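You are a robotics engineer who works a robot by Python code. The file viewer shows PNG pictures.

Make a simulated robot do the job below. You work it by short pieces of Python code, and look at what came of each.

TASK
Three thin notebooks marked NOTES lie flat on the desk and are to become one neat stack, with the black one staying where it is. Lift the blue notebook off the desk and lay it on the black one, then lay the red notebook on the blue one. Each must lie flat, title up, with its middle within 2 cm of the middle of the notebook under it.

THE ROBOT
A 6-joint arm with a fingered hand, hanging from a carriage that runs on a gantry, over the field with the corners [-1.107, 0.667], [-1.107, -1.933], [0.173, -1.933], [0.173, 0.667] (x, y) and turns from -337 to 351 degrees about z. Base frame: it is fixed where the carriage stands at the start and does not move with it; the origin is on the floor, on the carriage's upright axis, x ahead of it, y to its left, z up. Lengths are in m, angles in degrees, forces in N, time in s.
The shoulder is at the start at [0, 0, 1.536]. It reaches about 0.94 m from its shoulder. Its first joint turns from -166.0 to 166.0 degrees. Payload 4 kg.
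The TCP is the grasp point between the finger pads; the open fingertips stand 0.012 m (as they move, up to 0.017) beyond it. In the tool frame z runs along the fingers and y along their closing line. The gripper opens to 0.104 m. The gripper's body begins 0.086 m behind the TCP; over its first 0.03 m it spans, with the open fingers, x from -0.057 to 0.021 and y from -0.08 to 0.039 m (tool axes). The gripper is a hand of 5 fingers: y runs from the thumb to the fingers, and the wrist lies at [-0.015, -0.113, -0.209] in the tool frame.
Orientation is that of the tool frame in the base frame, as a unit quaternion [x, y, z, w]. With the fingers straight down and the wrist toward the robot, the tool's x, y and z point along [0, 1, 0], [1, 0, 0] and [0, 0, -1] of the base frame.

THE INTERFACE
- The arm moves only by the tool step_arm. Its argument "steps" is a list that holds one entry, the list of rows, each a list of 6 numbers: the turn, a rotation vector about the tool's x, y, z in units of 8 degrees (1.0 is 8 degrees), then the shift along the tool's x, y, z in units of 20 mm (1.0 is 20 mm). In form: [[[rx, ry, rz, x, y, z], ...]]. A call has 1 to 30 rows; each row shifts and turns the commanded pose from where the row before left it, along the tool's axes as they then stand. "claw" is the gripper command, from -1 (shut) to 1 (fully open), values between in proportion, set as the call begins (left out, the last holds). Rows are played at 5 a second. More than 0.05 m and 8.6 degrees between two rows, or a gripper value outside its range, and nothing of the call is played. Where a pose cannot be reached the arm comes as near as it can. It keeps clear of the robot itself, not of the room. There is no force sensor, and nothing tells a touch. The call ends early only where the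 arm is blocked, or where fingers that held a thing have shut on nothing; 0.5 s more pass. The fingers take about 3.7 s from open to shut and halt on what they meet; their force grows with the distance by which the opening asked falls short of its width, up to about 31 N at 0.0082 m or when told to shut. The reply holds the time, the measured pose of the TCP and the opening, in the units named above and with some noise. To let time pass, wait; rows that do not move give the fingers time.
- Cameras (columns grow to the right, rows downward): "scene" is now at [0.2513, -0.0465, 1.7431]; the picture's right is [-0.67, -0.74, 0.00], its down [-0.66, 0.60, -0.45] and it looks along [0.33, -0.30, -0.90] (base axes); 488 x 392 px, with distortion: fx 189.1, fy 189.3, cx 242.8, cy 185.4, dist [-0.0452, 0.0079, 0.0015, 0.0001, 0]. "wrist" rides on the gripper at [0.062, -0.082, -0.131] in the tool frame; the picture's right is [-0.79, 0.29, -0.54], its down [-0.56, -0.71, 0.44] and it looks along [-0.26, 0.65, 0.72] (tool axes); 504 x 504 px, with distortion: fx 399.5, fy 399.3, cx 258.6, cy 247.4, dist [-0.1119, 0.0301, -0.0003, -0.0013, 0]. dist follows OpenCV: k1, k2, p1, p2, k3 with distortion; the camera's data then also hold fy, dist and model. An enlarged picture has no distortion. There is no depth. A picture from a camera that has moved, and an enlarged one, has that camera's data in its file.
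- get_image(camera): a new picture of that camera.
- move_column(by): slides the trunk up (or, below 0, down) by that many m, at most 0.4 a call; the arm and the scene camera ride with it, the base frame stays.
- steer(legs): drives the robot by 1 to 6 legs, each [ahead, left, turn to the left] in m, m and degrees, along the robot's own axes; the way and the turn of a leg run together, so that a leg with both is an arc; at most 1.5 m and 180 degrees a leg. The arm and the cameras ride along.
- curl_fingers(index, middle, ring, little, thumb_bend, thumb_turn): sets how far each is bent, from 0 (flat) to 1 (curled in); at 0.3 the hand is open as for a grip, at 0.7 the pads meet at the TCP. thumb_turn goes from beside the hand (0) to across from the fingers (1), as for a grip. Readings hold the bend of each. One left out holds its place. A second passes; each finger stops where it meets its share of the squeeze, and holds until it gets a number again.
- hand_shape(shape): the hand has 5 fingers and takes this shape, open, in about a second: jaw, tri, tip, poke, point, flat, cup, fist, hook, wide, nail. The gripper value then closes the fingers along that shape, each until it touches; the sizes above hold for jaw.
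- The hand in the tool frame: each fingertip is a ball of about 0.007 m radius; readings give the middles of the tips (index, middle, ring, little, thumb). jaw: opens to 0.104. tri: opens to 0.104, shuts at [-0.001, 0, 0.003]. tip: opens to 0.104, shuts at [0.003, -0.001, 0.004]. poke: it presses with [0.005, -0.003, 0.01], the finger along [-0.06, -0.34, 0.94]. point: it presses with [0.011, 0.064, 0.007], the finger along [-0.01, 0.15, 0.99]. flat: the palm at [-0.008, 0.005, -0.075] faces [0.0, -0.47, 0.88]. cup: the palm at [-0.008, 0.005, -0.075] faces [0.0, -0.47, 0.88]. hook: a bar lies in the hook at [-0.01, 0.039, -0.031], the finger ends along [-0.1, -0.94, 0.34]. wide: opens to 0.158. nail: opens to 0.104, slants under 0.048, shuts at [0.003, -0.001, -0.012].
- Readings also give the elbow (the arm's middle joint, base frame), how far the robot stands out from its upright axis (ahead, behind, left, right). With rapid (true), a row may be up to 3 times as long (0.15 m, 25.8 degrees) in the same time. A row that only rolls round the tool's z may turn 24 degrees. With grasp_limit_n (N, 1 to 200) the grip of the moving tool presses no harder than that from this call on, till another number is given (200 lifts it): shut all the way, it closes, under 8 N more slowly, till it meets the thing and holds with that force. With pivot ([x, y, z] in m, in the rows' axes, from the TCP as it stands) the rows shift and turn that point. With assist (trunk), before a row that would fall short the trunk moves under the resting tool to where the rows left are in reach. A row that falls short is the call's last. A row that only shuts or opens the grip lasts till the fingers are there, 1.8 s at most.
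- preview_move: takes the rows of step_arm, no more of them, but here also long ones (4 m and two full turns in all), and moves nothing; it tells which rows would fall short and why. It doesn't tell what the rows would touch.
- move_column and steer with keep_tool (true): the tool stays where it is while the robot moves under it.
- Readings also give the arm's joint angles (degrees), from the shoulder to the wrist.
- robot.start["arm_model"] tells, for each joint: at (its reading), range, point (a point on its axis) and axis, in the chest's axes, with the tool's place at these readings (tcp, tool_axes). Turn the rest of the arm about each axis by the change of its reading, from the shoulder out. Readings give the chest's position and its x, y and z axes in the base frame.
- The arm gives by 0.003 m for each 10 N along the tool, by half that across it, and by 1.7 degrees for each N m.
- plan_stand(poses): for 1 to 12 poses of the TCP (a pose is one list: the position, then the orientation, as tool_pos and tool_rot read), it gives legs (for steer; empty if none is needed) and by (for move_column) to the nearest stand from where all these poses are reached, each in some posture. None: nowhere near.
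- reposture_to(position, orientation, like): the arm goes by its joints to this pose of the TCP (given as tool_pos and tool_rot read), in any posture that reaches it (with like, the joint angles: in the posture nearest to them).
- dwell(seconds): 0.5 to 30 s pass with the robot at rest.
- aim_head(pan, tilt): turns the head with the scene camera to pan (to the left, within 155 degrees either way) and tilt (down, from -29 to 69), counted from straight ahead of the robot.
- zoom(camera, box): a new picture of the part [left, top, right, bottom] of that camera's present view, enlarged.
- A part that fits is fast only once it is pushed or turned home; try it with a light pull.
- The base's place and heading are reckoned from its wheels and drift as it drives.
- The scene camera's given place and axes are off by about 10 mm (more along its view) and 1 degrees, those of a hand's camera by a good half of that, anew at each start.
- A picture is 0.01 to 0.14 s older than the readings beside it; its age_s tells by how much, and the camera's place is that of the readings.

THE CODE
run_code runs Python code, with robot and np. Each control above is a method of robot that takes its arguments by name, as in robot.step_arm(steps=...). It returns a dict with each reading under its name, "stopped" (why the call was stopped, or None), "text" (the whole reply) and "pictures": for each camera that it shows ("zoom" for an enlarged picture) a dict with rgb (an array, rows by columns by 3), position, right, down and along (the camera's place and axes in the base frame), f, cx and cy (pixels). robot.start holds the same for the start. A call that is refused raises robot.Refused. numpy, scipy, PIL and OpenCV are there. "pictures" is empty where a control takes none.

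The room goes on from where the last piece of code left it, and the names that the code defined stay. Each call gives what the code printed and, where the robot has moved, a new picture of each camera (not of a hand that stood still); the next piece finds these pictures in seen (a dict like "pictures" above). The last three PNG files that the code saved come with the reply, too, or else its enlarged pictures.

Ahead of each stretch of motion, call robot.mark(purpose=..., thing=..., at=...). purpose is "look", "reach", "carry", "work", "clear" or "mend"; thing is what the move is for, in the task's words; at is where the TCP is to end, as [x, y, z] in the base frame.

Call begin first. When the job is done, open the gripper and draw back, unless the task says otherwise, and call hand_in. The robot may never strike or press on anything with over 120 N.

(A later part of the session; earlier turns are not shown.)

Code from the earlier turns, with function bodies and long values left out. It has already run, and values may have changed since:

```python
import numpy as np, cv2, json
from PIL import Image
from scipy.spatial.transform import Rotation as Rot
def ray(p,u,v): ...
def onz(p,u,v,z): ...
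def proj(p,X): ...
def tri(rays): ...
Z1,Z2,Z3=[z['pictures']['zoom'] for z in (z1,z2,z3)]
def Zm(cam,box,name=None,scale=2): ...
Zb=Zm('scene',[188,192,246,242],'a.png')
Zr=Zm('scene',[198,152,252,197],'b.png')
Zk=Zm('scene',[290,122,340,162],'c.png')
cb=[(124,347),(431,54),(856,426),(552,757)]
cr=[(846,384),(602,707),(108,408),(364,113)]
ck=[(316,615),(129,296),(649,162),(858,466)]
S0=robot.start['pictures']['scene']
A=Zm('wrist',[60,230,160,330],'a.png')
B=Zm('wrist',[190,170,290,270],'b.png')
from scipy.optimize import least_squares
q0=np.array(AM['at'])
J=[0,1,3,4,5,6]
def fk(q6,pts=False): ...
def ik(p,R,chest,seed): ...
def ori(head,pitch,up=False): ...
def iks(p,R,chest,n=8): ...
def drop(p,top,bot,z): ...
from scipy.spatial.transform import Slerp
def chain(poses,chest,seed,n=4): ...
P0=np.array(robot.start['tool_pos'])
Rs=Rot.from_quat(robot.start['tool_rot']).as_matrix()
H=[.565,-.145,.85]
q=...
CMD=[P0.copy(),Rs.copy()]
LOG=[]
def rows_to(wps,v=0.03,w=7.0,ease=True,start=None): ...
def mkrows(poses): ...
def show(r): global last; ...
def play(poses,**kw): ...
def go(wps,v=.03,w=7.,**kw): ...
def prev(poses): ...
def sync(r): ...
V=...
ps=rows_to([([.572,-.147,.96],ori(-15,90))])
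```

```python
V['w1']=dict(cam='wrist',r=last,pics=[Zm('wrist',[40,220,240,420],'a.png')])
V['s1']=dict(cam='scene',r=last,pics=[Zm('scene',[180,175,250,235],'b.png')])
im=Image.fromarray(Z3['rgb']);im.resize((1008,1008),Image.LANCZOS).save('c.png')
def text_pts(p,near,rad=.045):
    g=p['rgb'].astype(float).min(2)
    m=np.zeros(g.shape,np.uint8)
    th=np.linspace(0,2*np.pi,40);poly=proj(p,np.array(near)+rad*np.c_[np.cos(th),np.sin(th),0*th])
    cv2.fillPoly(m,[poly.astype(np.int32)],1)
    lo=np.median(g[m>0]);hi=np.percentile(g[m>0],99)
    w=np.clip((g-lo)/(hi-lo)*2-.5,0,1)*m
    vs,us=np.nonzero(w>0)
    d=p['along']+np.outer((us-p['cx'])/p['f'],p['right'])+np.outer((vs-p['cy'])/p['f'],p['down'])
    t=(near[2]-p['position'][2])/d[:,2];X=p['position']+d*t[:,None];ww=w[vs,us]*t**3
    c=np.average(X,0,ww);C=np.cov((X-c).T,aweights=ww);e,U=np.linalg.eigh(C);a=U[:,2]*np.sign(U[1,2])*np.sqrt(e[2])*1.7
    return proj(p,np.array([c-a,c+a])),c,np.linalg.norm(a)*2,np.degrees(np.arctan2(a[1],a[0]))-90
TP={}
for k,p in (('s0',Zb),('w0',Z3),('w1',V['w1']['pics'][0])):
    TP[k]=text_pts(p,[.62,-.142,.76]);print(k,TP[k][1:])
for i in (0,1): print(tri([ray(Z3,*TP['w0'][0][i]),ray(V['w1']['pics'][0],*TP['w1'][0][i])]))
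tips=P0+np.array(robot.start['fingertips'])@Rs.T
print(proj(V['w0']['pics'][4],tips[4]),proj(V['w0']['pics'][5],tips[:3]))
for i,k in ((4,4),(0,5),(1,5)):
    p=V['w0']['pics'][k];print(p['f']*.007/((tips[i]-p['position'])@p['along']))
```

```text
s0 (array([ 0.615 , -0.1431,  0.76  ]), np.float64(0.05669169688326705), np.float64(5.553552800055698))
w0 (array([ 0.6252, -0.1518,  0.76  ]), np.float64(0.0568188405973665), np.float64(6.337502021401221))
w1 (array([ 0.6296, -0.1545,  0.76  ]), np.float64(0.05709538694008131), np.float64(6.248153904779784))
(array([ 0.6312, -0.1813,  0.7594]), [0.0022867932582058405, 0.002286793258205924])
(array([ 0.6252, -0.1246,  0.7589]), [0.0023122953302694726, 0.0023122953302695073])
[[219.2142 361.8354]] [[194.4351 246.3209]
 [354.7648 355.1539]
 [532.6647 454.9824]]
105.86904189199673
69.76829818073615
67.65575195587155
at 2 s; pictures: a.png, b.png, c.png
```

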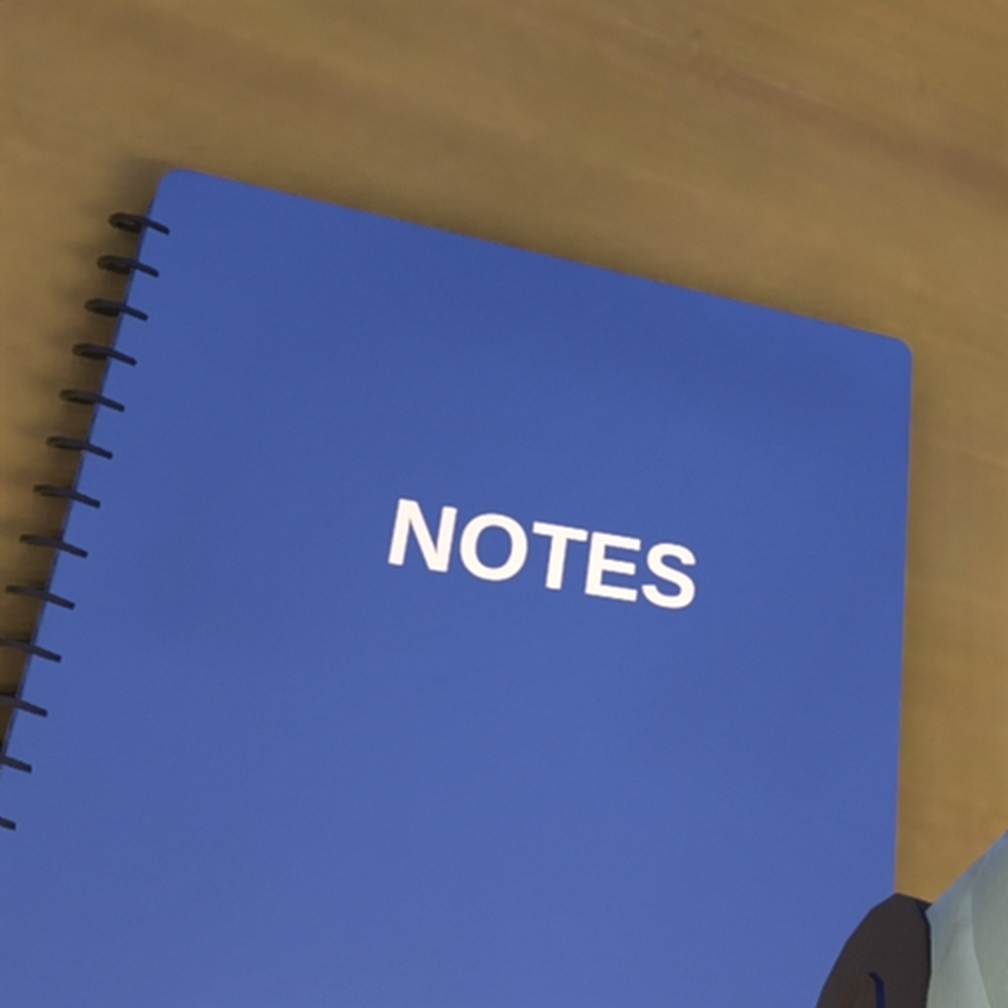

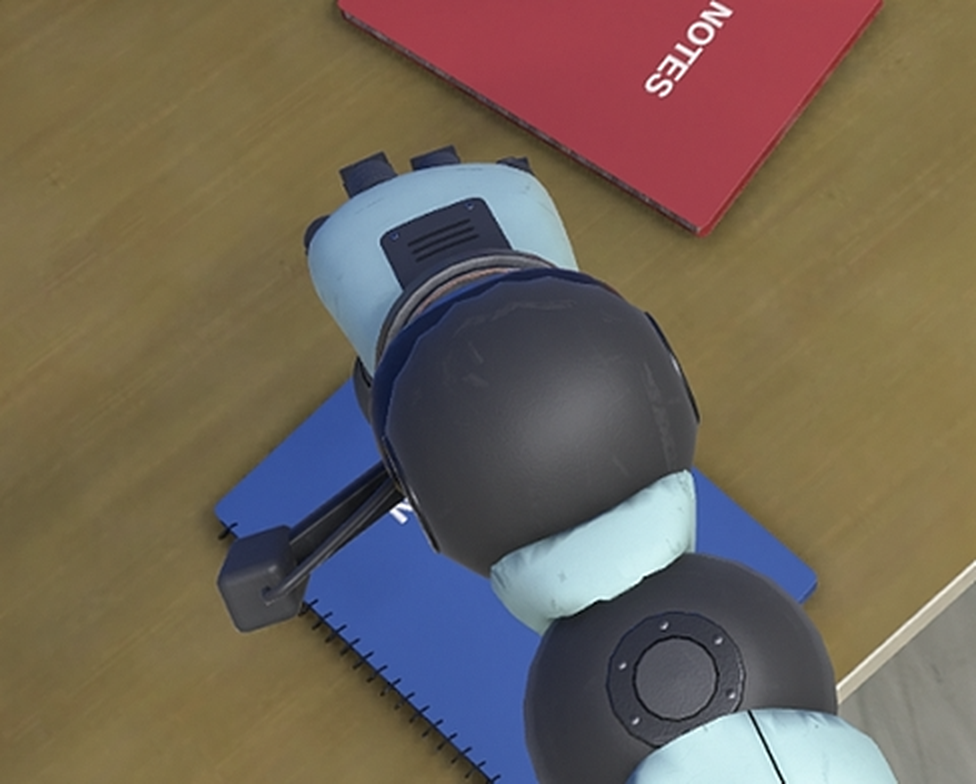

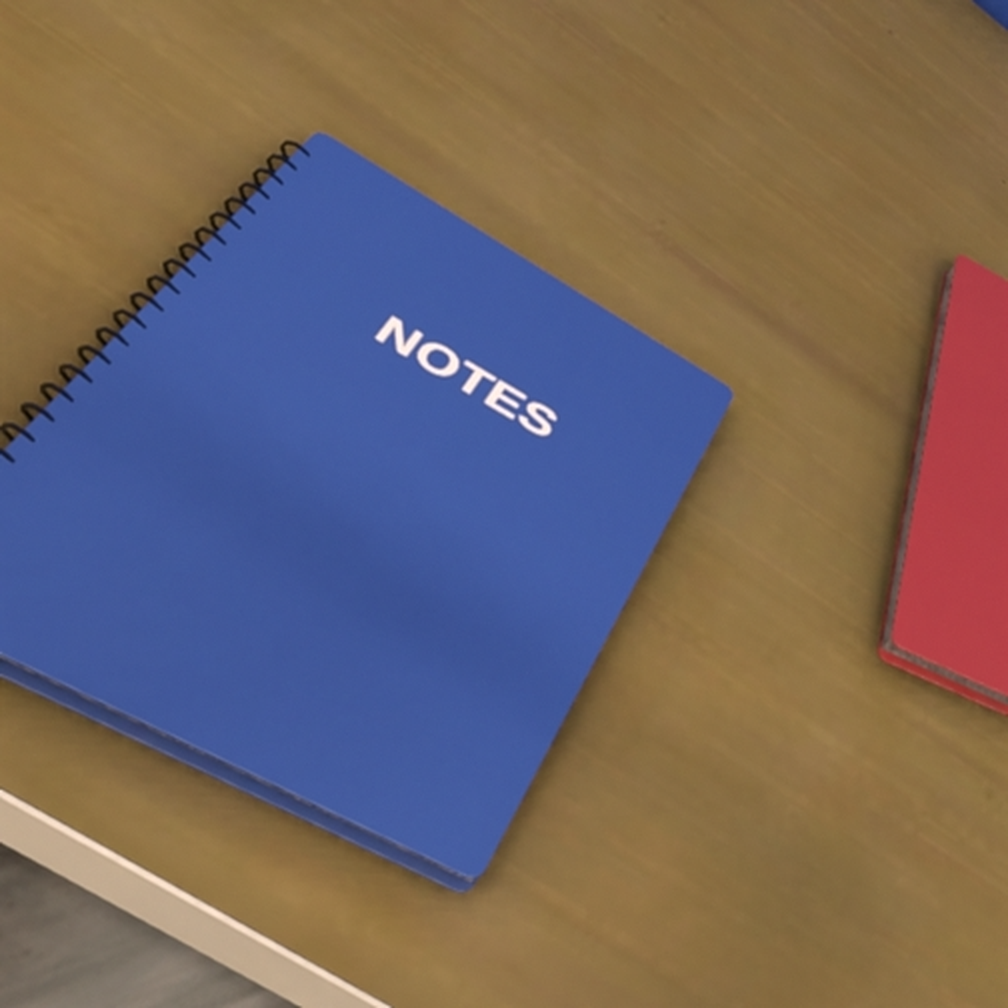

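```python
r=robot.move_column(by=-0.16);CMD[0][2]-=.16;show(r)
Wf=robot.get_image(camera='wrist');Sf=robot.get_image(camera='scene')
print({k:v for k,v in Wf.items() if k!='pictures'})
Image.fromarray(Wf['pictures']['wrist']['rgb']).resize((1008,1008)).save('a.png')
```

```text
t 4.8 stopped None pos [0.5706, -0.1481, 0.8021] err mm [-1.4 -1.1  2.1] rot err [0.36 0.28 0.3 ]
   q [16.7, 18.0, 0.0, 75.5, -2.3, -56.7, 0.5] w 0.1036 bend [0.3, 0.3, 0.3, 0.3, 0.3, 0.98] base [-0.0029, -0.0011, 0.1] chest [0.0007, -0.0003, 1.3755]
{'stopped': None, 'text': 'taken', 'taken': ''}
at 5 s; pictures: scene, wrist, a.png
```

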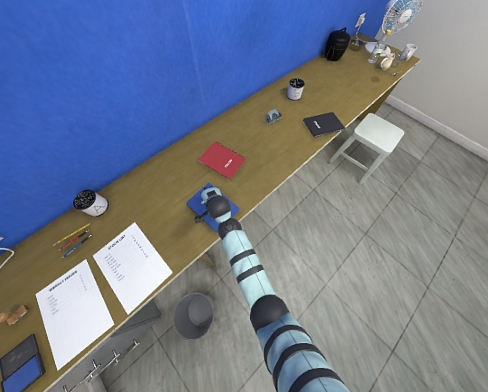

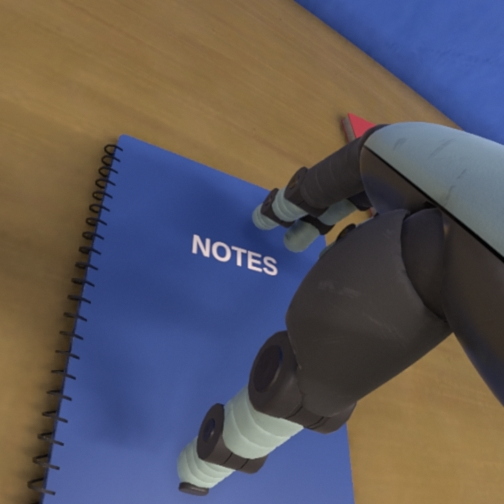

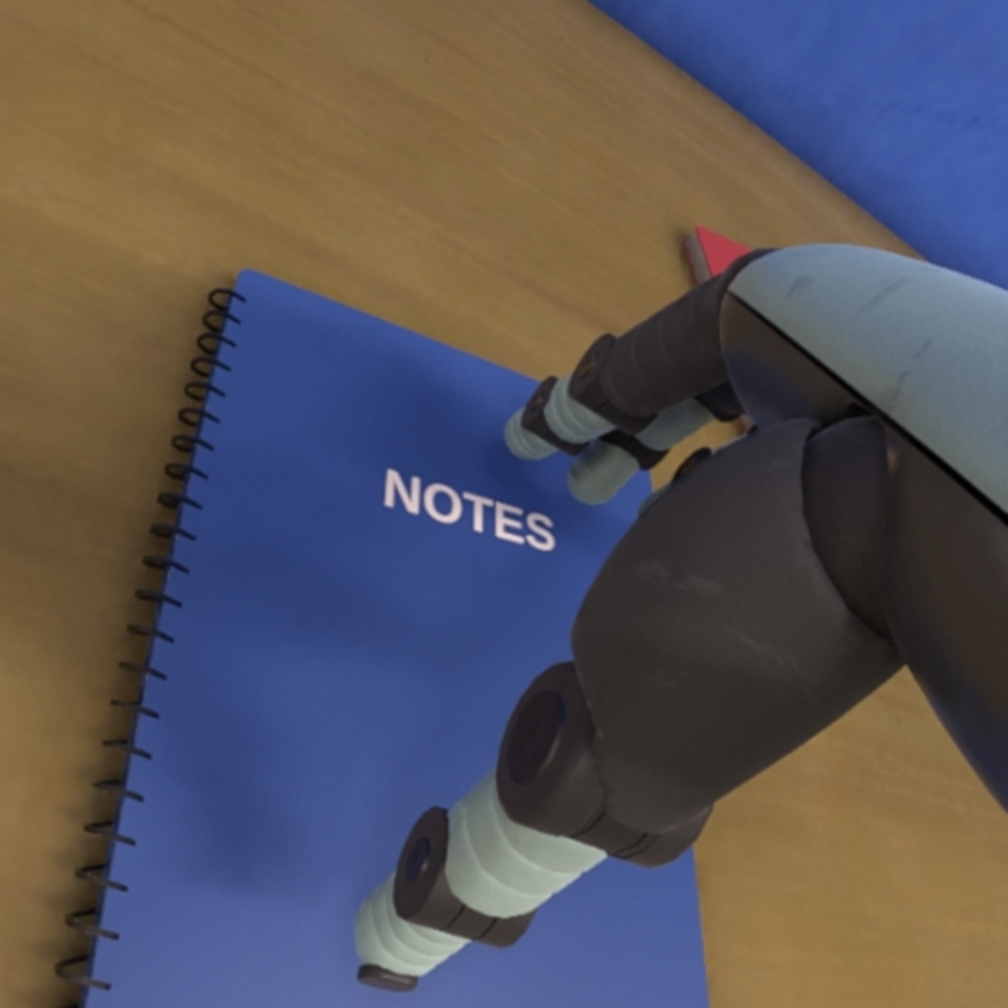

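```python
V['w2']=dict(cam='wrist',r=last,pics=[Zm('wrist',[90,95,380,385],'a.png')])
V['s2']=dict(cam='scene',r=last,pics=[Zm('scene',[190,135,252,185],'b.png'),Zm('scene',[295,102,350,147],'c.png')])
p2=V['w2']['pics'][0];p1=V['w1']['pics'][0]
TP['w2']=text_pts(p2,[.622,-.150,.76],.034);print(TP['w2'])
for i in (0,1): print(tri([ray(p2,*TP['w2'][0][i]),ray(p1,*TP['w1'][0][i])]))
```

```text
(array([[321.7439, 299.5481],
       [177.8491, 255.3629]]), array([ 0.6311, -0.1537,  0.76  ]), np.float64(0.05598355130333195), np.float64(5.498161970857041))
(array([ 0.6334, -0.1823,  0.7598]), [0.0008365875500339278, 0.0008365875500338964])
(array([ 0.6252, -0.1249,  0.7643]), [0.0005310877328917082, 0.0005310877328918161])
at 5 s; pictures: a.png, b.png, c.png
```

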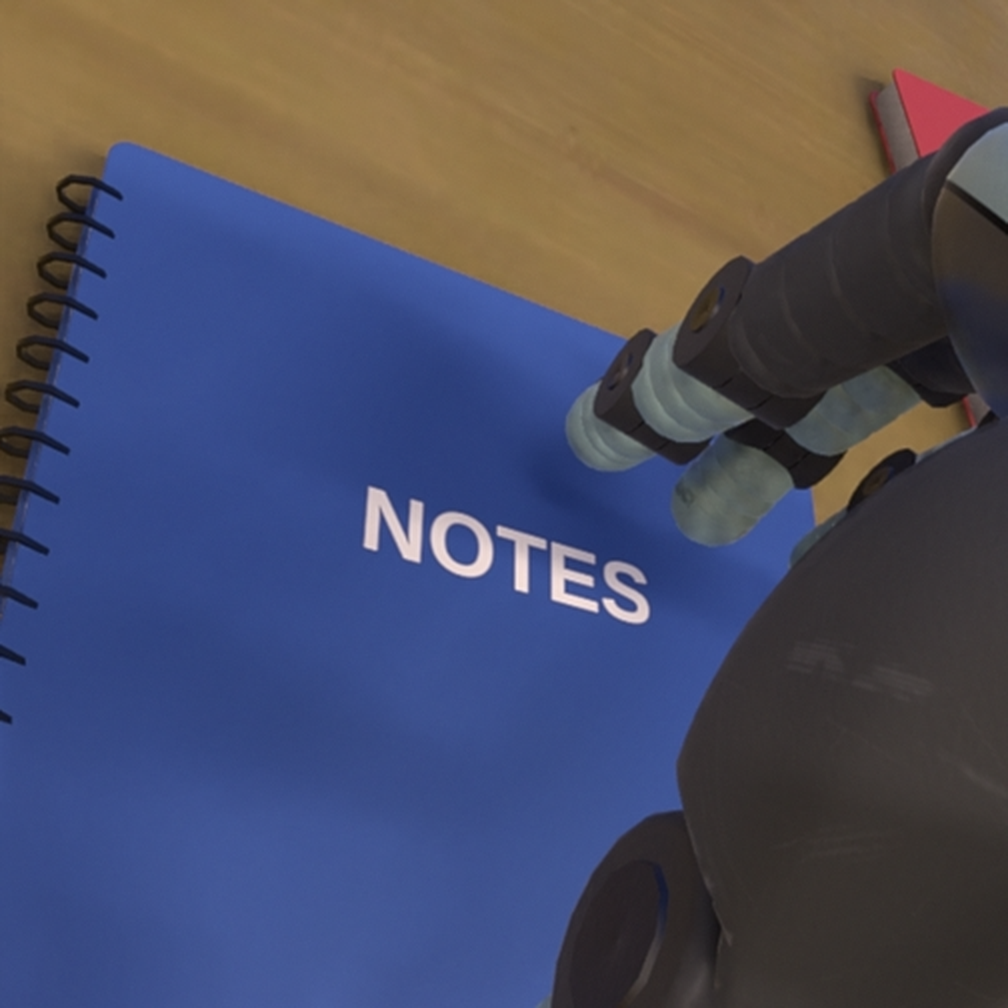

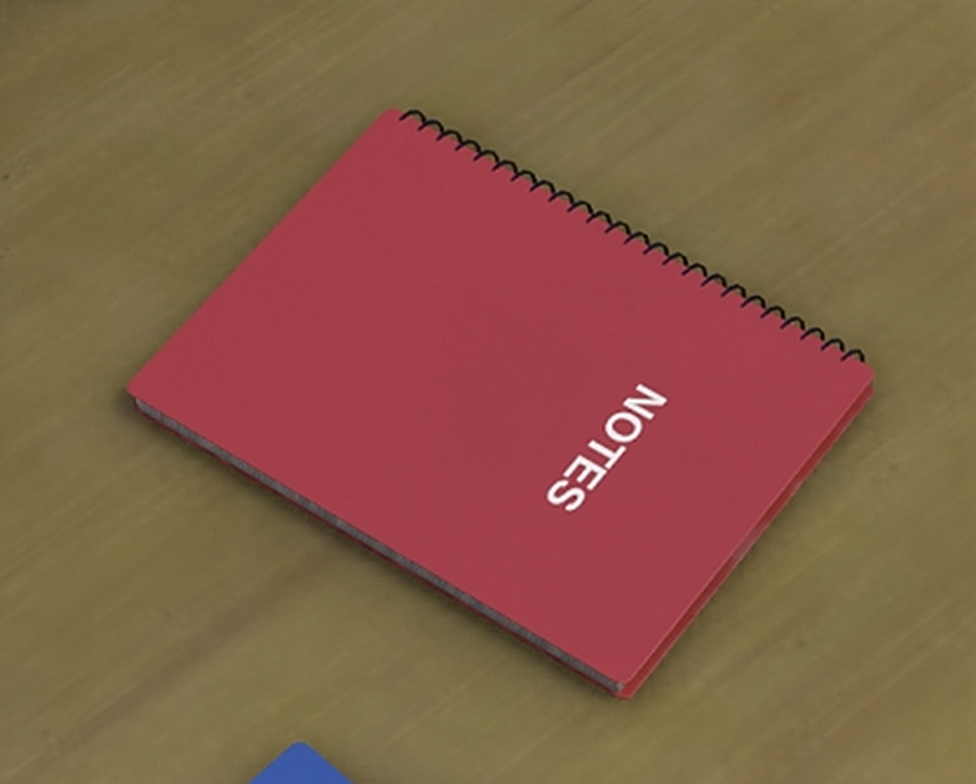

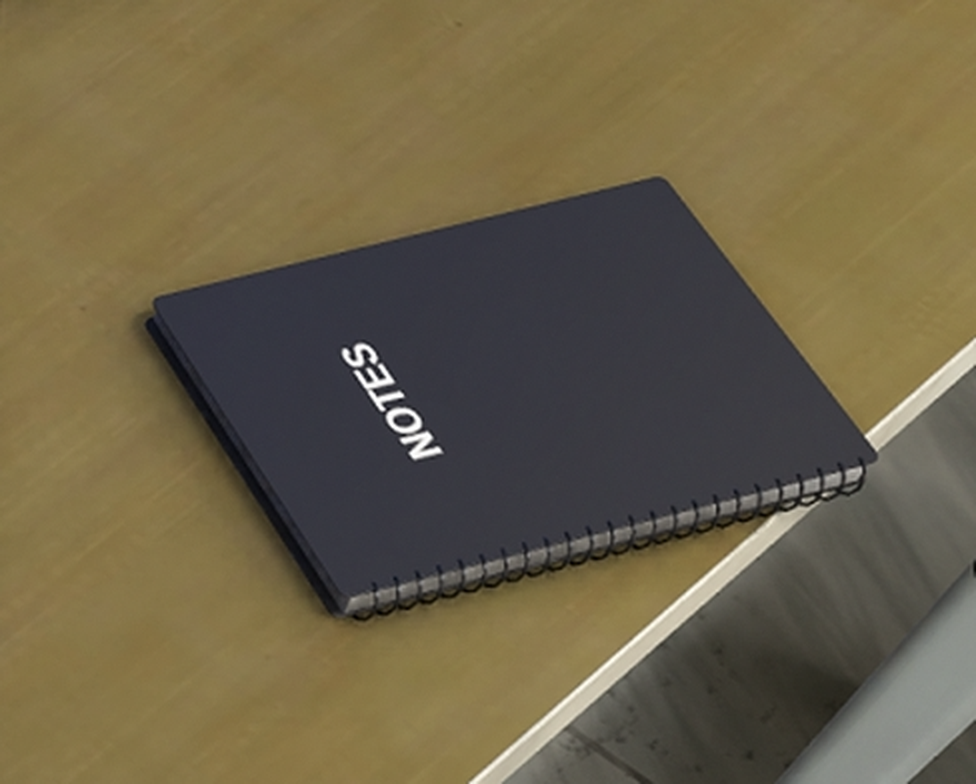

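```python
# corner order: 0 top-left(spiral) 1 top-right 2 bottom-right 3 bottom-left ; 4 N top-left 5 N bottom-left 6 O centre
OBS=[]
def add(view,p,book,d,s=2):
    for k,(u,v) in d.items(): OBS.append((view,p,book,k,np.array([(u+.5)/s-.5,(v+.5)/s-.5])))
add('s0',Zb,'b0',{**dict(enumerate(cb)),4:(332,342),5:(353,361),6:(379,317)})
add('s0',Zr,'r0',dict(enumerate(cr)));add('s0',Zk,'k0',dict(enumerate(ck)))
add('s2',V['s2']['pics'][0],'r0',dict(enumerate([(877,372),(624,686),(124,389),(389,105)])))
add('s2',V['s2']['pics'][1],'k0',dict(enumerate([(347,598),(151,300),(662,175),(880,458)])))
add('w0',Z3,'b0',{0:(316,129),1:(736,390),2:(474,882),4:(393,316),5:(374,339),6:(437,359)})
add('w0',B,'r0',{1:(296,482)});add('w0',V['w0']['pics'][3],'r0',{2:(159,47)},1)
add('w1',p1,'b0',{0:(168,165),1:(913,342),4:(401,499),5:(388,563),6:(494,549)})
add('w2',p2,'b0',{0:(113,138),4:(369,487),5:(362,546),6:(462,545)});add('w2',p2,'r0',{2:(892,67)})
FIX=[('w',V['w0']['pics'][5],tips[0],(179,209),10),('w',V['w0']['pics'][5],tips[1],(336,321),10),('w',V['w0']['pics'][4],tips[4],(208,302),20)]
def corr(p,c):
    M=np.stack([p['right'],p['down'],p['along']],1);M2=M@Rot.from_rotvec(c[3:]).as_matrix()
    q=dict(p);q['position']=p['position']+M@c[:3];q['right'],q['down'],q['along']=M2.T;return q
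def bookpt(pose,loc):
    x,y,z,a=pose;u=np.array([np.cos(a),np.sin(a),0]);v=np.array([np.sin(a),-np.cos(a),0])
    return np.array([x,y,z])+loc[0]*u+loc[1]*v
BK={'b0':[.575,-.15,.76,.106],'r0':[.746,-.345,.76,np.radians(-165)],'k0':[.537,-.96,.76,np.radians(65.5)]}
def BA(zprior=None):
    views=sorted({o[0] for o in OBS});books=list(BK)
    def unpack(x):
        c={'s':x[:6],'w':x[6:12]};L,W=x[12:14]
        loc=[(L/2,-W/2),(L/2,W/2),(-L/2,W/2),(-L/2,-W/2),x[14:16],x[16:18],x[18:20]]
        b={k:x[20+4*i:24+4*i] for i,k in enumerate(books)};o=20+4*len(books)
        return c,loc,b,{k:x[o+6*i:o+6+6*i] for i,k in enumerate(views)}
    def f(x):
        c,loc,b,vw=unpack(x);R=[]
        for view,p,bk,k,uv in OBS: R+=list((proj(corr(p,c[view[0]]+vw[view]),bookpt(b[bk],loc[k]))[0]-uv)/1.0)
        for cam,p,X,uv,sg in FIX: R+=list((proj(corr(p,c[cam]),X)[0]-uv)/sg)
        R+=list(c['s']/[.007,.007,.012,.012,.012,.012])+list(c['w']/[.004,.004,.006,.007,.007,.007])
        for k in views: R+=list(vw[k]/([.0004]*3+[.002]*3 if k[0]=='w' else [.0005]*3+[.0005]*3))
        R+=[(b['b0'][2]-b['r0'][2])/.0007,(b['b0'][2]-b['k0'][2])/.0007]
        if zprior: R+=[(b[k][2]-z)/s for k,z,s in zprior]
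        return np.array(R)
    x0=np.r_[np.zeros(12),.21,.148,.055,-.028,.043,-.028,.05,-.01,np.concatenate([BK[k] for k in books]),np.zeros(6*len(views))]
    r=least_squares(f,x0,x_scale=.01);sd=np.sqrt(np.diag(np.linalg.inv(r.jac.T@r.jac)))
    c,loc,b,vw=unpack(r.x);print('rms',np.sqrt((r.fun**2).mean()),'max',abs(r.fun).max());print(c,'\nsize',r.x[12:20]);print(b,'\nsd',sd[20:24]);return c,loc,b
CAL,LOC,BKf=BA()
```

```text
rms 0.48640208824861947 max 1.5791710232130125
{'s': array([-0.0016,  0.0001, -0.0029,  0.0166,  0.0051,  0.0042]), 'w': array([ 0.0002,  0.0036, -0.0009, -0.0003,  0.0076,  0.0111])} 
size [ 0.2097  0.1485  0.0523 -0.0246  0.041  -0.0249  0.0464 -0.0074]
{'b0': array([ 0.5808, -0.1592,  0.7601,  0.0996]), 'r0': array([ 0.7564, -0.3591,  0.7598, -2.8974]), 'k0': array([ 0.544 , -0.9822,  0.7599,  1.1408])} 
sd [0.0013 0.0012 0.0019 0.004 ]
at 5 s; pictures: none, as the robot has not moved
```

```python
def cs(p): return corr(p,CAL['s'])
def cw(p): return corr(p,CAL['w'])
print('edge',[onz(cs(Zb),u/2,v/2,.749) for u,v in((622,783),(975,466))],[onz(cs(Zk),u/2,v/2,.749) for u,v in((463,783),(975,324))],[onz(cw(A),u/2,v/2,.749) for u,v in((0,640),(660,1005))])
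def roll(R,a): return R@Rot.from_rotvec([0,np.radians(a),0]).as_matrix()
sync(last)
Rd=roll(ori(-15,90.5),5)
print((np.array(last['fingertips'])@Rd.T))
robot.mark(purpose='reach',thing='blue notebook',at=[.597,-.148,.7685])
ps=rows_to([([.597,-.148,.778],Rd)],v=.015)+[(np.array([.597,-.148,z]),Rd) for z in(.774,.771,.7685)]
r=play(ps);print(r['fingertips'])
a=Zm('wrist',[160,420,244,504],'a.png');b=Zm('wrist',[235,180,325,270],'b.png')
```

```text
edge [array([ 0.4485, -0.1076,  0.749 ]), array([ 0.4478, -0.2668,  0.749 ])] [array([ 0.4455, -0.8455,  0.749 ]), array([ 0.444 , -1.1429,  0.749 ])] [array([ 0.4476, -0.2099,  0.749 ]), array([ 0.4478, -0.2821,  0.749 ])]
[[ 0.0589 -0.0038 -0.003 ]
 [ 0.0547 -0.0242 -0.005 ]
 [ 0.0492 -0.0454 -0.0035]
 [ 0.039  -0.0694  0.0128]
 [-0.0571  0.0155 -0.002 ]]
t 6.6 stopped None pos [0.6003, -0.1483, 0.7742] err mm [ 3.3 -0.3  5.7] rot err [-0.99 -1.34 -0.18]
   q [18.4, 23.2, 0.0, 61.6, -8.0, -46.7, 6.0] w 0.1022 bend [0.3, 0.32, 0.3, 0.3, 0.3, 0.98] base [-0.0029, -0.0011, 0.1] chest [-0.0001, 0.0007, 1.377]
[[0.0113, 0.0579, 0.0035], [-0.0104, 0.0565, 0.0035], [-0.0313, 0.0593, 0.0003], [-0.0556, 0.0555, -0.0182], [0.0, -0.0592, 0.0025]]
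at 7 s; pictures: scene, wrist, a.png, b.png
```

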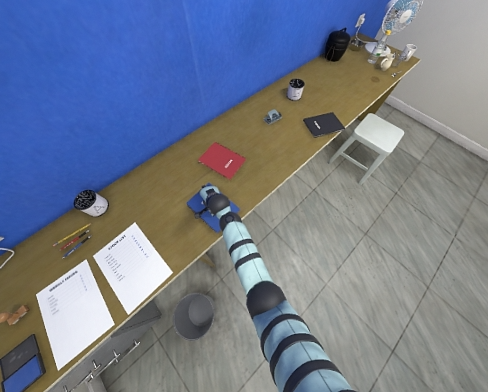

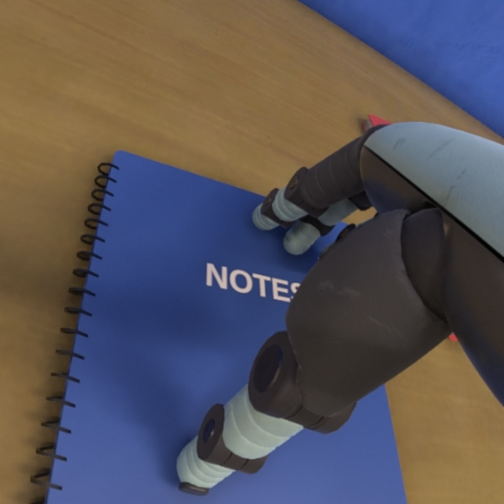

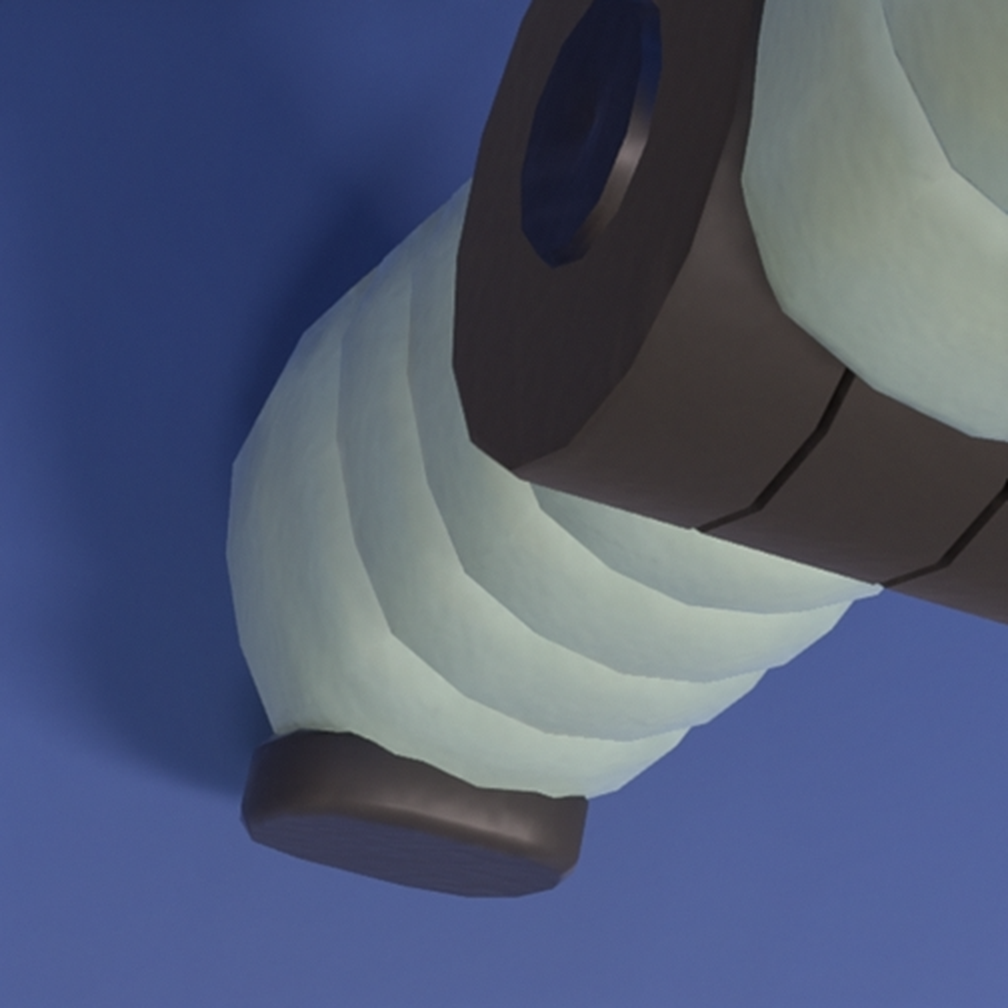

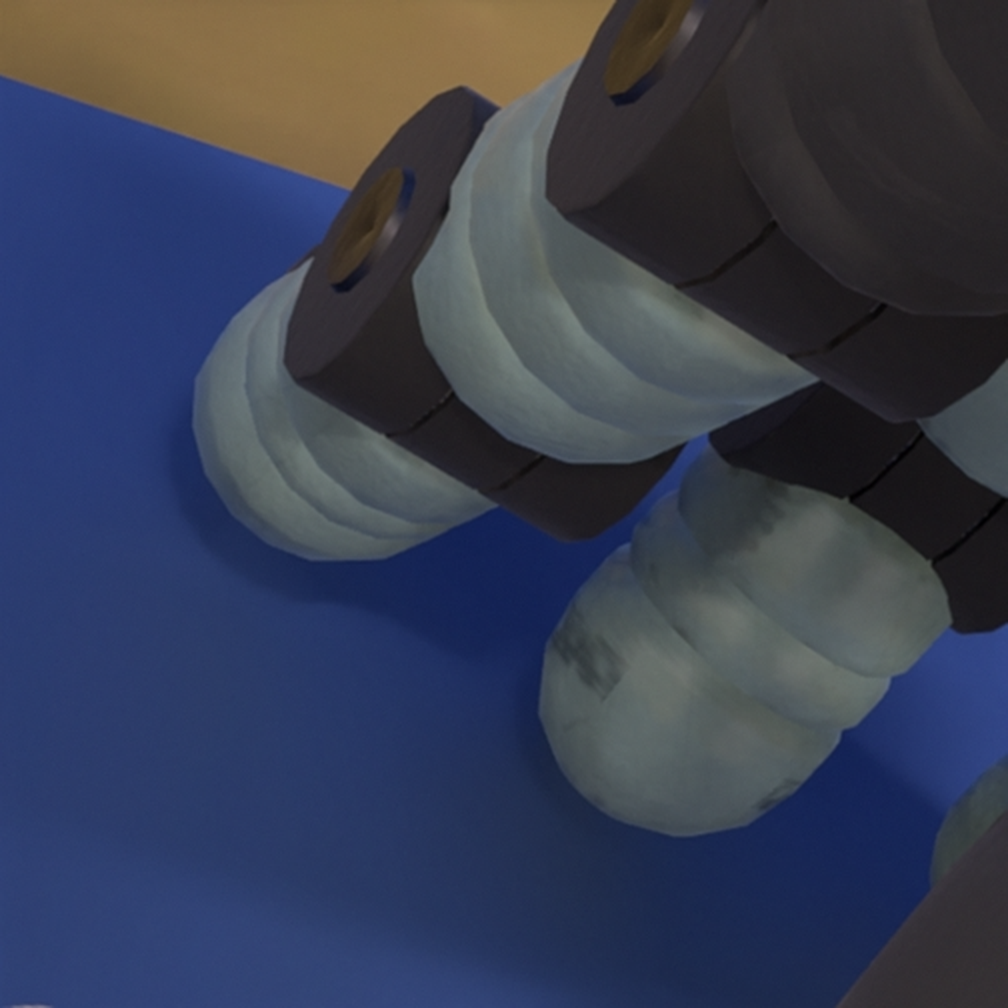

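```python
def tipsw(r): return np.array(r['tool_pos'])+np.array(r['fingertips'])@Rot.from_quat(r['tool_rot']).as_matrix().T
print(tipsw(last));rpress=last
Rd2=roll(ori(-15,91.5),5)
robot.mark(purpose='work',thing='blue notebook',at=[.493,-.148,.767])
r=go([([.59,-.148,.767],Rd2),([.493,-.148,.767],Rd2)],v=.012);print(tipsw(r))
a=Zm('scene',[175,175,275,255],'a.png')
```

```text
[[ 0.6592 -0.1523  0.7726]
 [ 0.6523 -0.1729  0.771 ]
 [ 0.6494 -0.1939  0.7726]
 [ 0.6387 -0.2176  0.7891]
 [ 0.5433 -0.1326  0.7706]]
t 9.1 stopped None pos [0.5022, -0.1496, 0.7736] err mm [ 9.2 -1.6  6.6] rot err [-1.25 -2.31 -0.08]
   q [24.4, 7.2, 0.0, 84.4, -15.5, -53.4, 7.8] w 0.1032 bend [0.3, 0.31, 0.3, 0.3, 0.33, 0.98] base [-0.0029, -0.0011, 0.1] chest [0.0012, 0.0005, 1.3753]
[[ 0.5611 -0.1535  0.772 ]
 [ 0.5542 -0.1741  0.7704]
 [ 0.5514 -0.1952  0.772 ]
 [ 0.5407 -0.2188  0.7885]
 [ 0.444  -0.1339  0.77  ]]
at 9 s; pictures: scene, wrist, a.png
```

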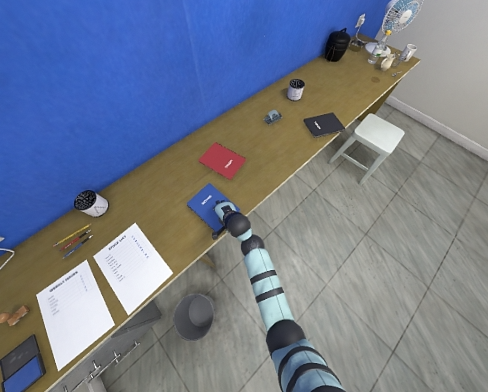

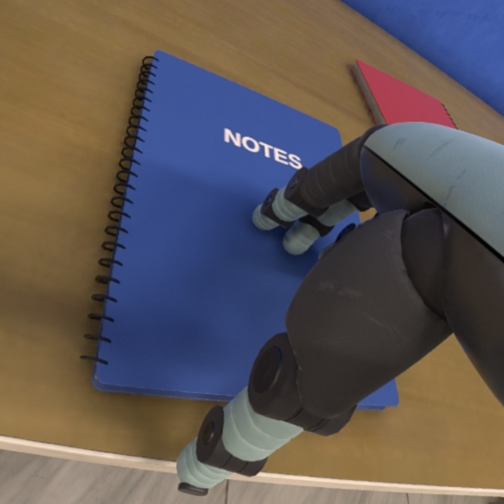

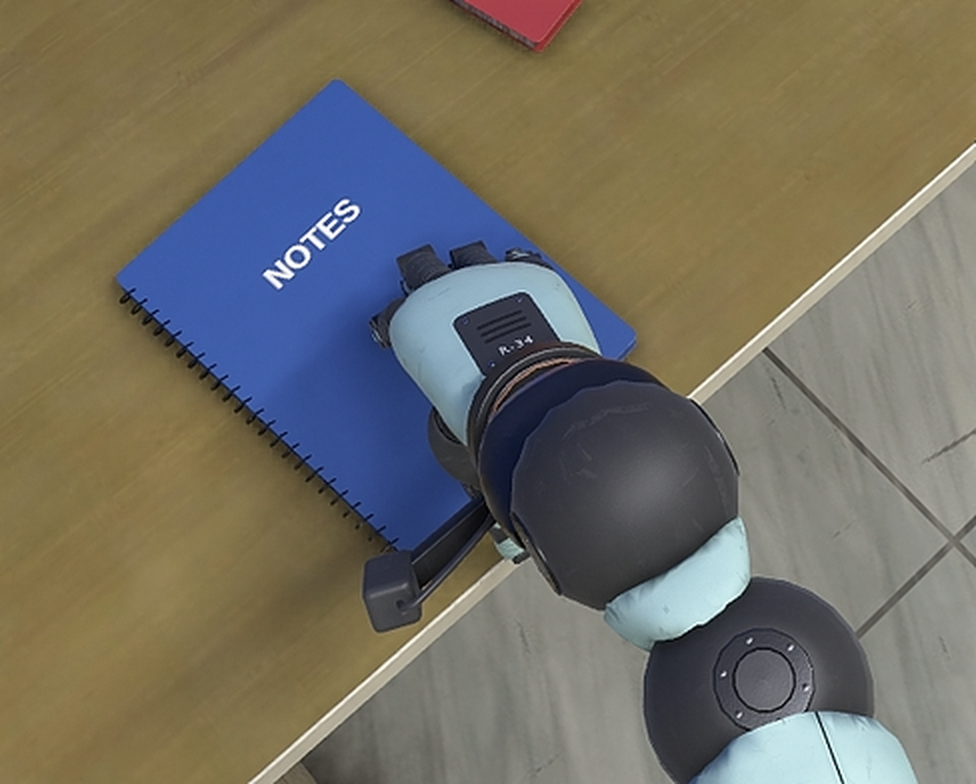

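```python
rdrag=last;Zs3=a
p3=Zm('wrist',[60,30,440,410],'a.png');p3b=Zm('wrist',[60,340,180,460],'b.png')
for pit in(96,98):
    Rh=ori(5.7,pit);tp=np.array(robot.start['fingertips'])@Rh.T;print(tp)
    tgt=bookpt(BKf['b0'],(.105+.016,0));tgt[2]=.7615
    Ph=tgt-tp[1];print(Ph)
    prev(rows_to([([.52,-.148,.795],ori(-10,93)),(Ph+[0,0,.028],Rh),(Ph,Rh),(Ph-[.105,.01,0],Rh)]))
```

```text
[[ 0.0558  0.0169 -0.0095]
 [ 0.0591 -0.0038 -0.0099]
 [ 0.0618 -0.0253 -0.0065]
 [ 0.0623 -0.0497  0.0123]
 [-0.0588 -0.0059  0.0037]]
[ 0.6422 -0.1434  0.7714]
every row is in reach
fingertips at the last pose, as now bent (base frame): [[0.594, -0.137, 0.761], [0.595, -0.158, 0.76], [0.599, -0.179, 0.764], [0.599, -0.203, 0.783], [0.478, -0.159, 0.774]]
[[ 0.0554  0.0169 -0.0115]
 [ 0.0587 -0.0038 -0.0119]
 [ 0.0615 -0.0253 -0.0086]
 [ 0.0627 -0.0496  0.0103]
 [-0.0587 -0.0059  0.0058]]
[ 0.6425 -0.1434  0.7734]
every row is in reach
fingertips at the last pose, as now bent (base frame): [[0.594, -0.137, 0.761], [0.595, -0.158, 0.761], [0.6, -0.179, 0.764], [0.6, -0.203, 0.783], [0.479, -0.159, 0.778]]
at 9 s; pictures: scene, wrist, a.png, b.png
```

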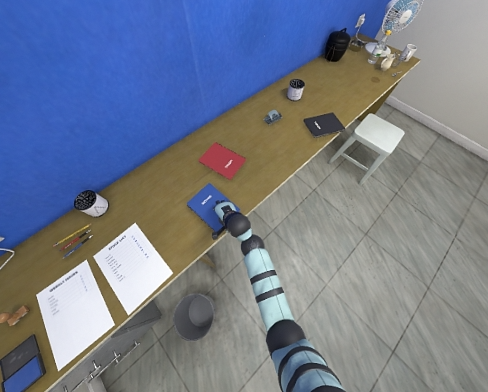

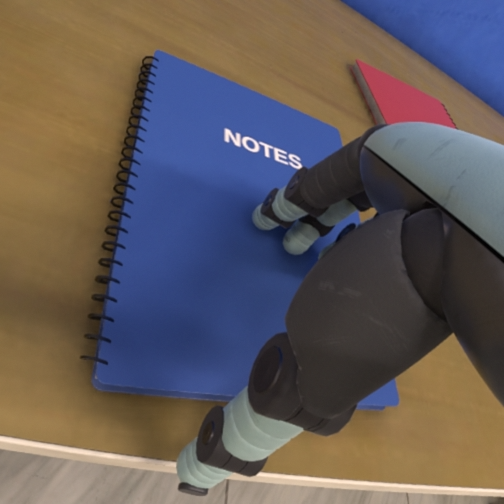

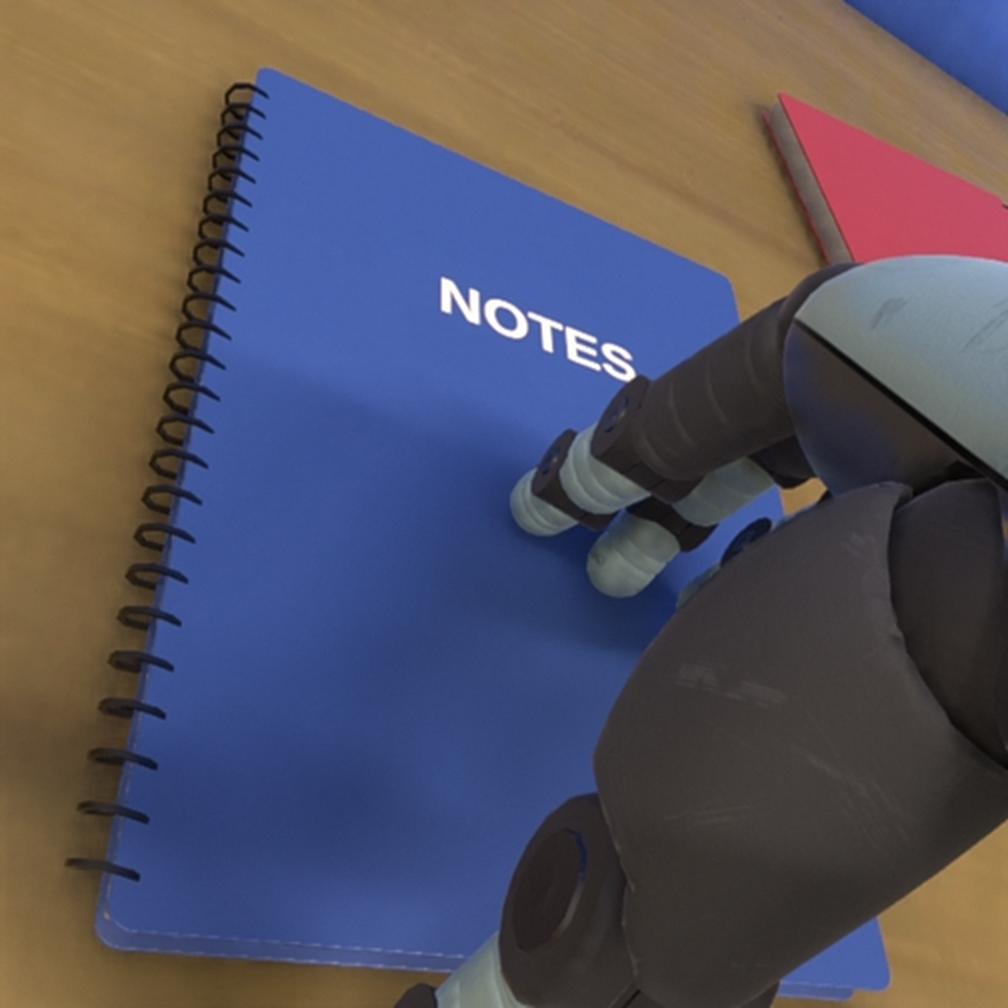

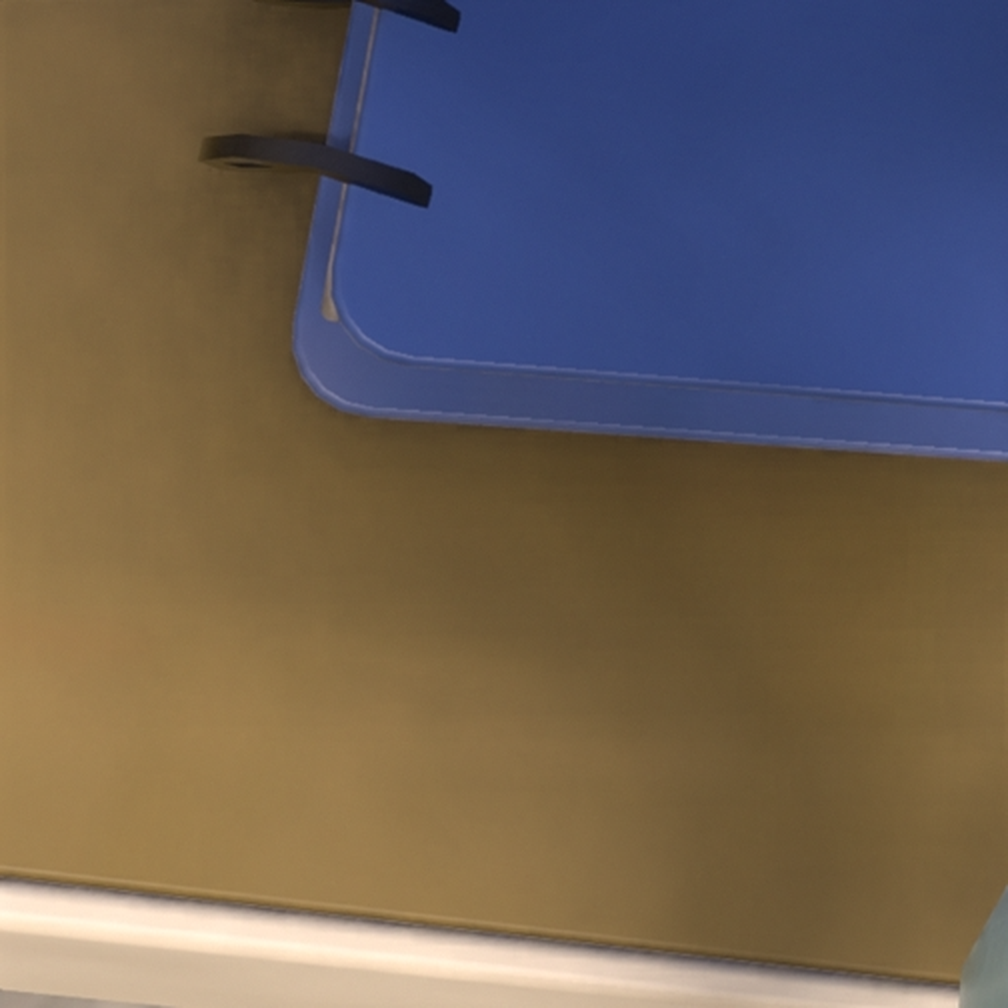

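```python
BK.update(BKf);BK['b1']=BKf['b0'].copy()
add('w3',p3,'b1',{0:(261,65),1:(731,279),2:(891,991),3:(105,929),4:(443,277),5:(440,310),6:(509,321)})
CAL,LOC,BKf=BA([('b0',.7625,.0015),('b1',.7625,.0015)])
print('thick',drop(cw(p3b),(322,352),(282,408),BKf['b1'][2]))
Rh=ori(4.5,98);tp=np.array(robot.start['fingertips'])@Rh.T
tgt=bookpt(BKf['b1'],(.105+.016,.006));tgt[2]=.762
Ph=tgt-tp[1];print(Ph)
robot.mark(purpose='mend',thing='blue notebook',at=Ph.round(4).tolist())
ps=rows_to([([.505,-.148,.788],ori(-13,93)),([.54,-.148,.797],ori(-7,95)),(Ph+[-.015,0,.024],Rh),(Ph+[0,0,.015],Rh)],v=.022)+[(Ph+[0,0,dz],Rh) for dz in(.008,.003,0)]
r=play(ps);print(tipsw(r))
a=Zm('wrist',[200,140,360,300],'a.png')
```

```text
rms 0.4933396692745929 max 1.5974358943690425
{'s': array([-0.0017,  0.0005, -0.0046,  0.0165,  0.0053,  0.0044]), 'w': array([ 0.0005,  0.0031, -0.0031, -0.0009,  0.0071,  0.0112])} 
size [ 0.2095  0.1484  0.0523 -0.0246  0.041  -0.0249  0.0463 -0.0072]
{'b0': array([ 0.5797, -0.1582,  0.762 ,  0.0993]), 'r0': array([ 0.7551, -0.3582,  0.7617, -2.8974]), 'k0': array([ 0.5427, -0.9807,  0.7619,  1.1405]), 'b1': array([ 0.5807, -0.1577,  0.7614,  0.0983])} 
sd [0.0011 0.001  0.0011 0.0039]
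thick (np.float64(0.010675432341120672), [3.743445804456912e-05, 3.74344580445881e-05])
[ 0.6431 -0.1468  0.7739]
t 11.8 stopped None pos [0.6447, -0.1491, 0.7747] err mm [ 1.6 -2.3  0.8] rot err [-0.2  -0.06 -0.42]
   q [18.5, 46.2, 0.0, 23.6, -14.2, -41.7, -10.4] w 0.1039 bend [0.3, 0.3, 0.3, 0.3, 0.3, 0.98] base [-0.0029, -0.0011, 0.1] chest [0.0003, 0.0006, 1.3767]
[[ 0.7006 -0.1338  0.7632]
 [ 0.7034 -0.1553  0.7625]
 [ 0.7055 -0.1762  0.7663]
 [ 0.706  -0.2004  0.7852]
 [ 0.5848 -0.1535  0.7806]]
at 12 s; pictures: scene, wrist, a.png
```

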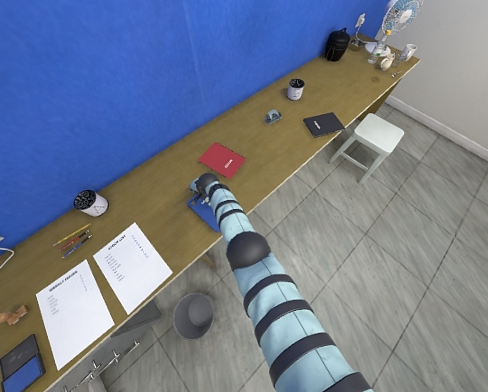

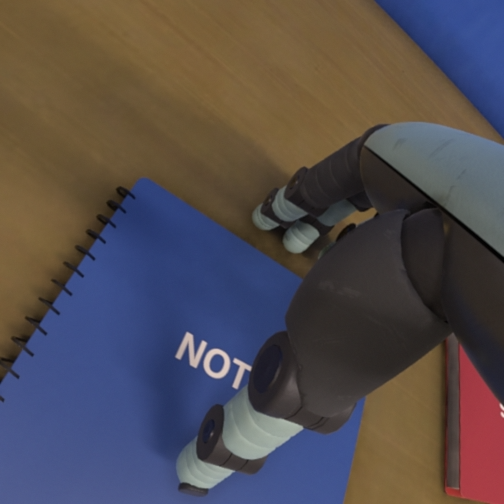

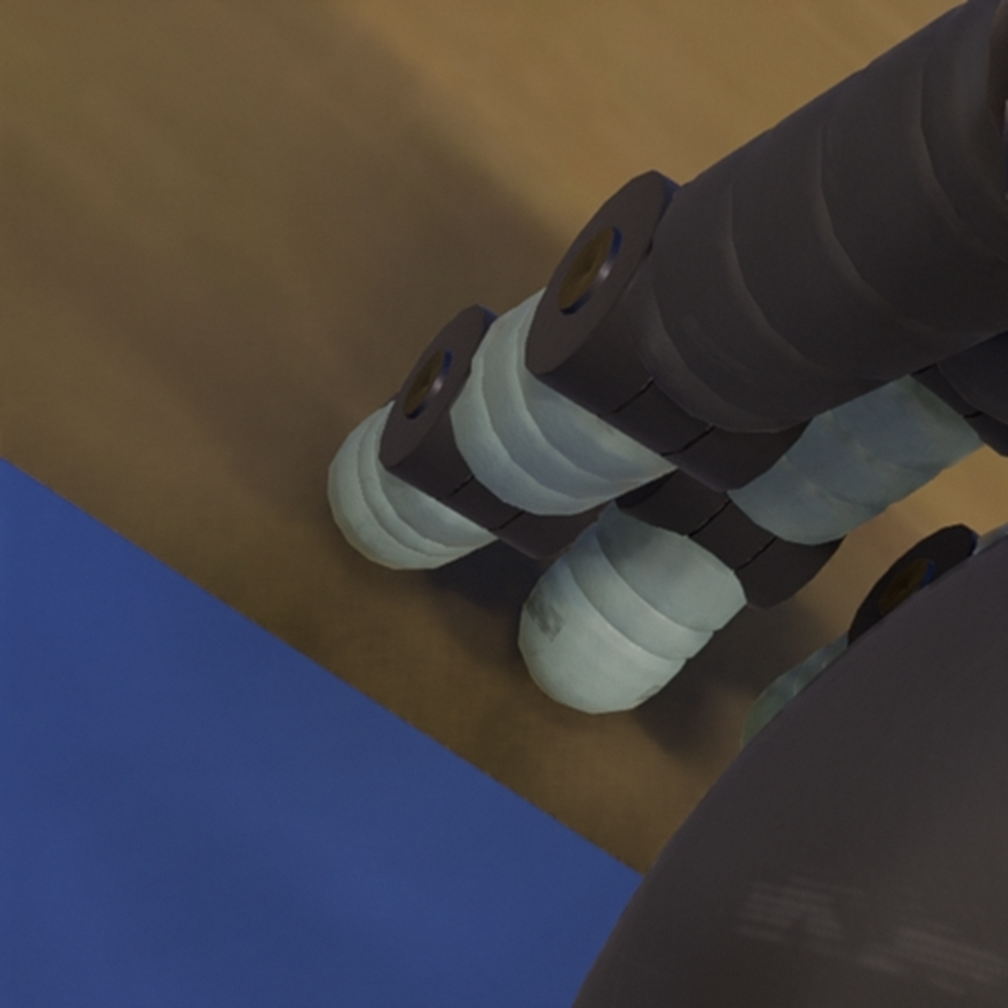

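```python
u=np.array([np.cos(.1),np.sin(.1),0])
Pe=Ph-.110*u+[0,0,-.002]
robot.mark(purpose='work',thing='blue notebook',at=Pe.round(4).tolist())
r=go([(Ph-.008*u+[0,0,-.002],Rh),(Pe,Rh)],v=.011);print(tipsw(r))
a=Zm('scene',[175,175,275,255],'a.png')
```

```text
t 14.5 stopped None pos [0.5339, -0.1571, 0.7719] err mm [0.2 0.7 0. ] rot err [-0.13 -0.13 -0.59]
   q [25.8, 20.9, 0.0, 67.7, -28.3, -59.6, -1.7] w 0.1028 bend [0.3, 0.3, 0.3, 0.3, 0.3, 0.98] base [-0.0029, -0.0011, 0.1] chest [0.0004, 0.0006, 1.3767]
[[ 0.591  -0.1423  0.761 ]
 [ 0.5925 -0.1634  0.7598]
 [ 0.5946 -0.1843  0.7636]
 [ 0.595  -0.2086  0.7825]
 [ 0.4749 -0.1612  0.7773]]
at 14 s; pictures: scene, wrist, a.png
```

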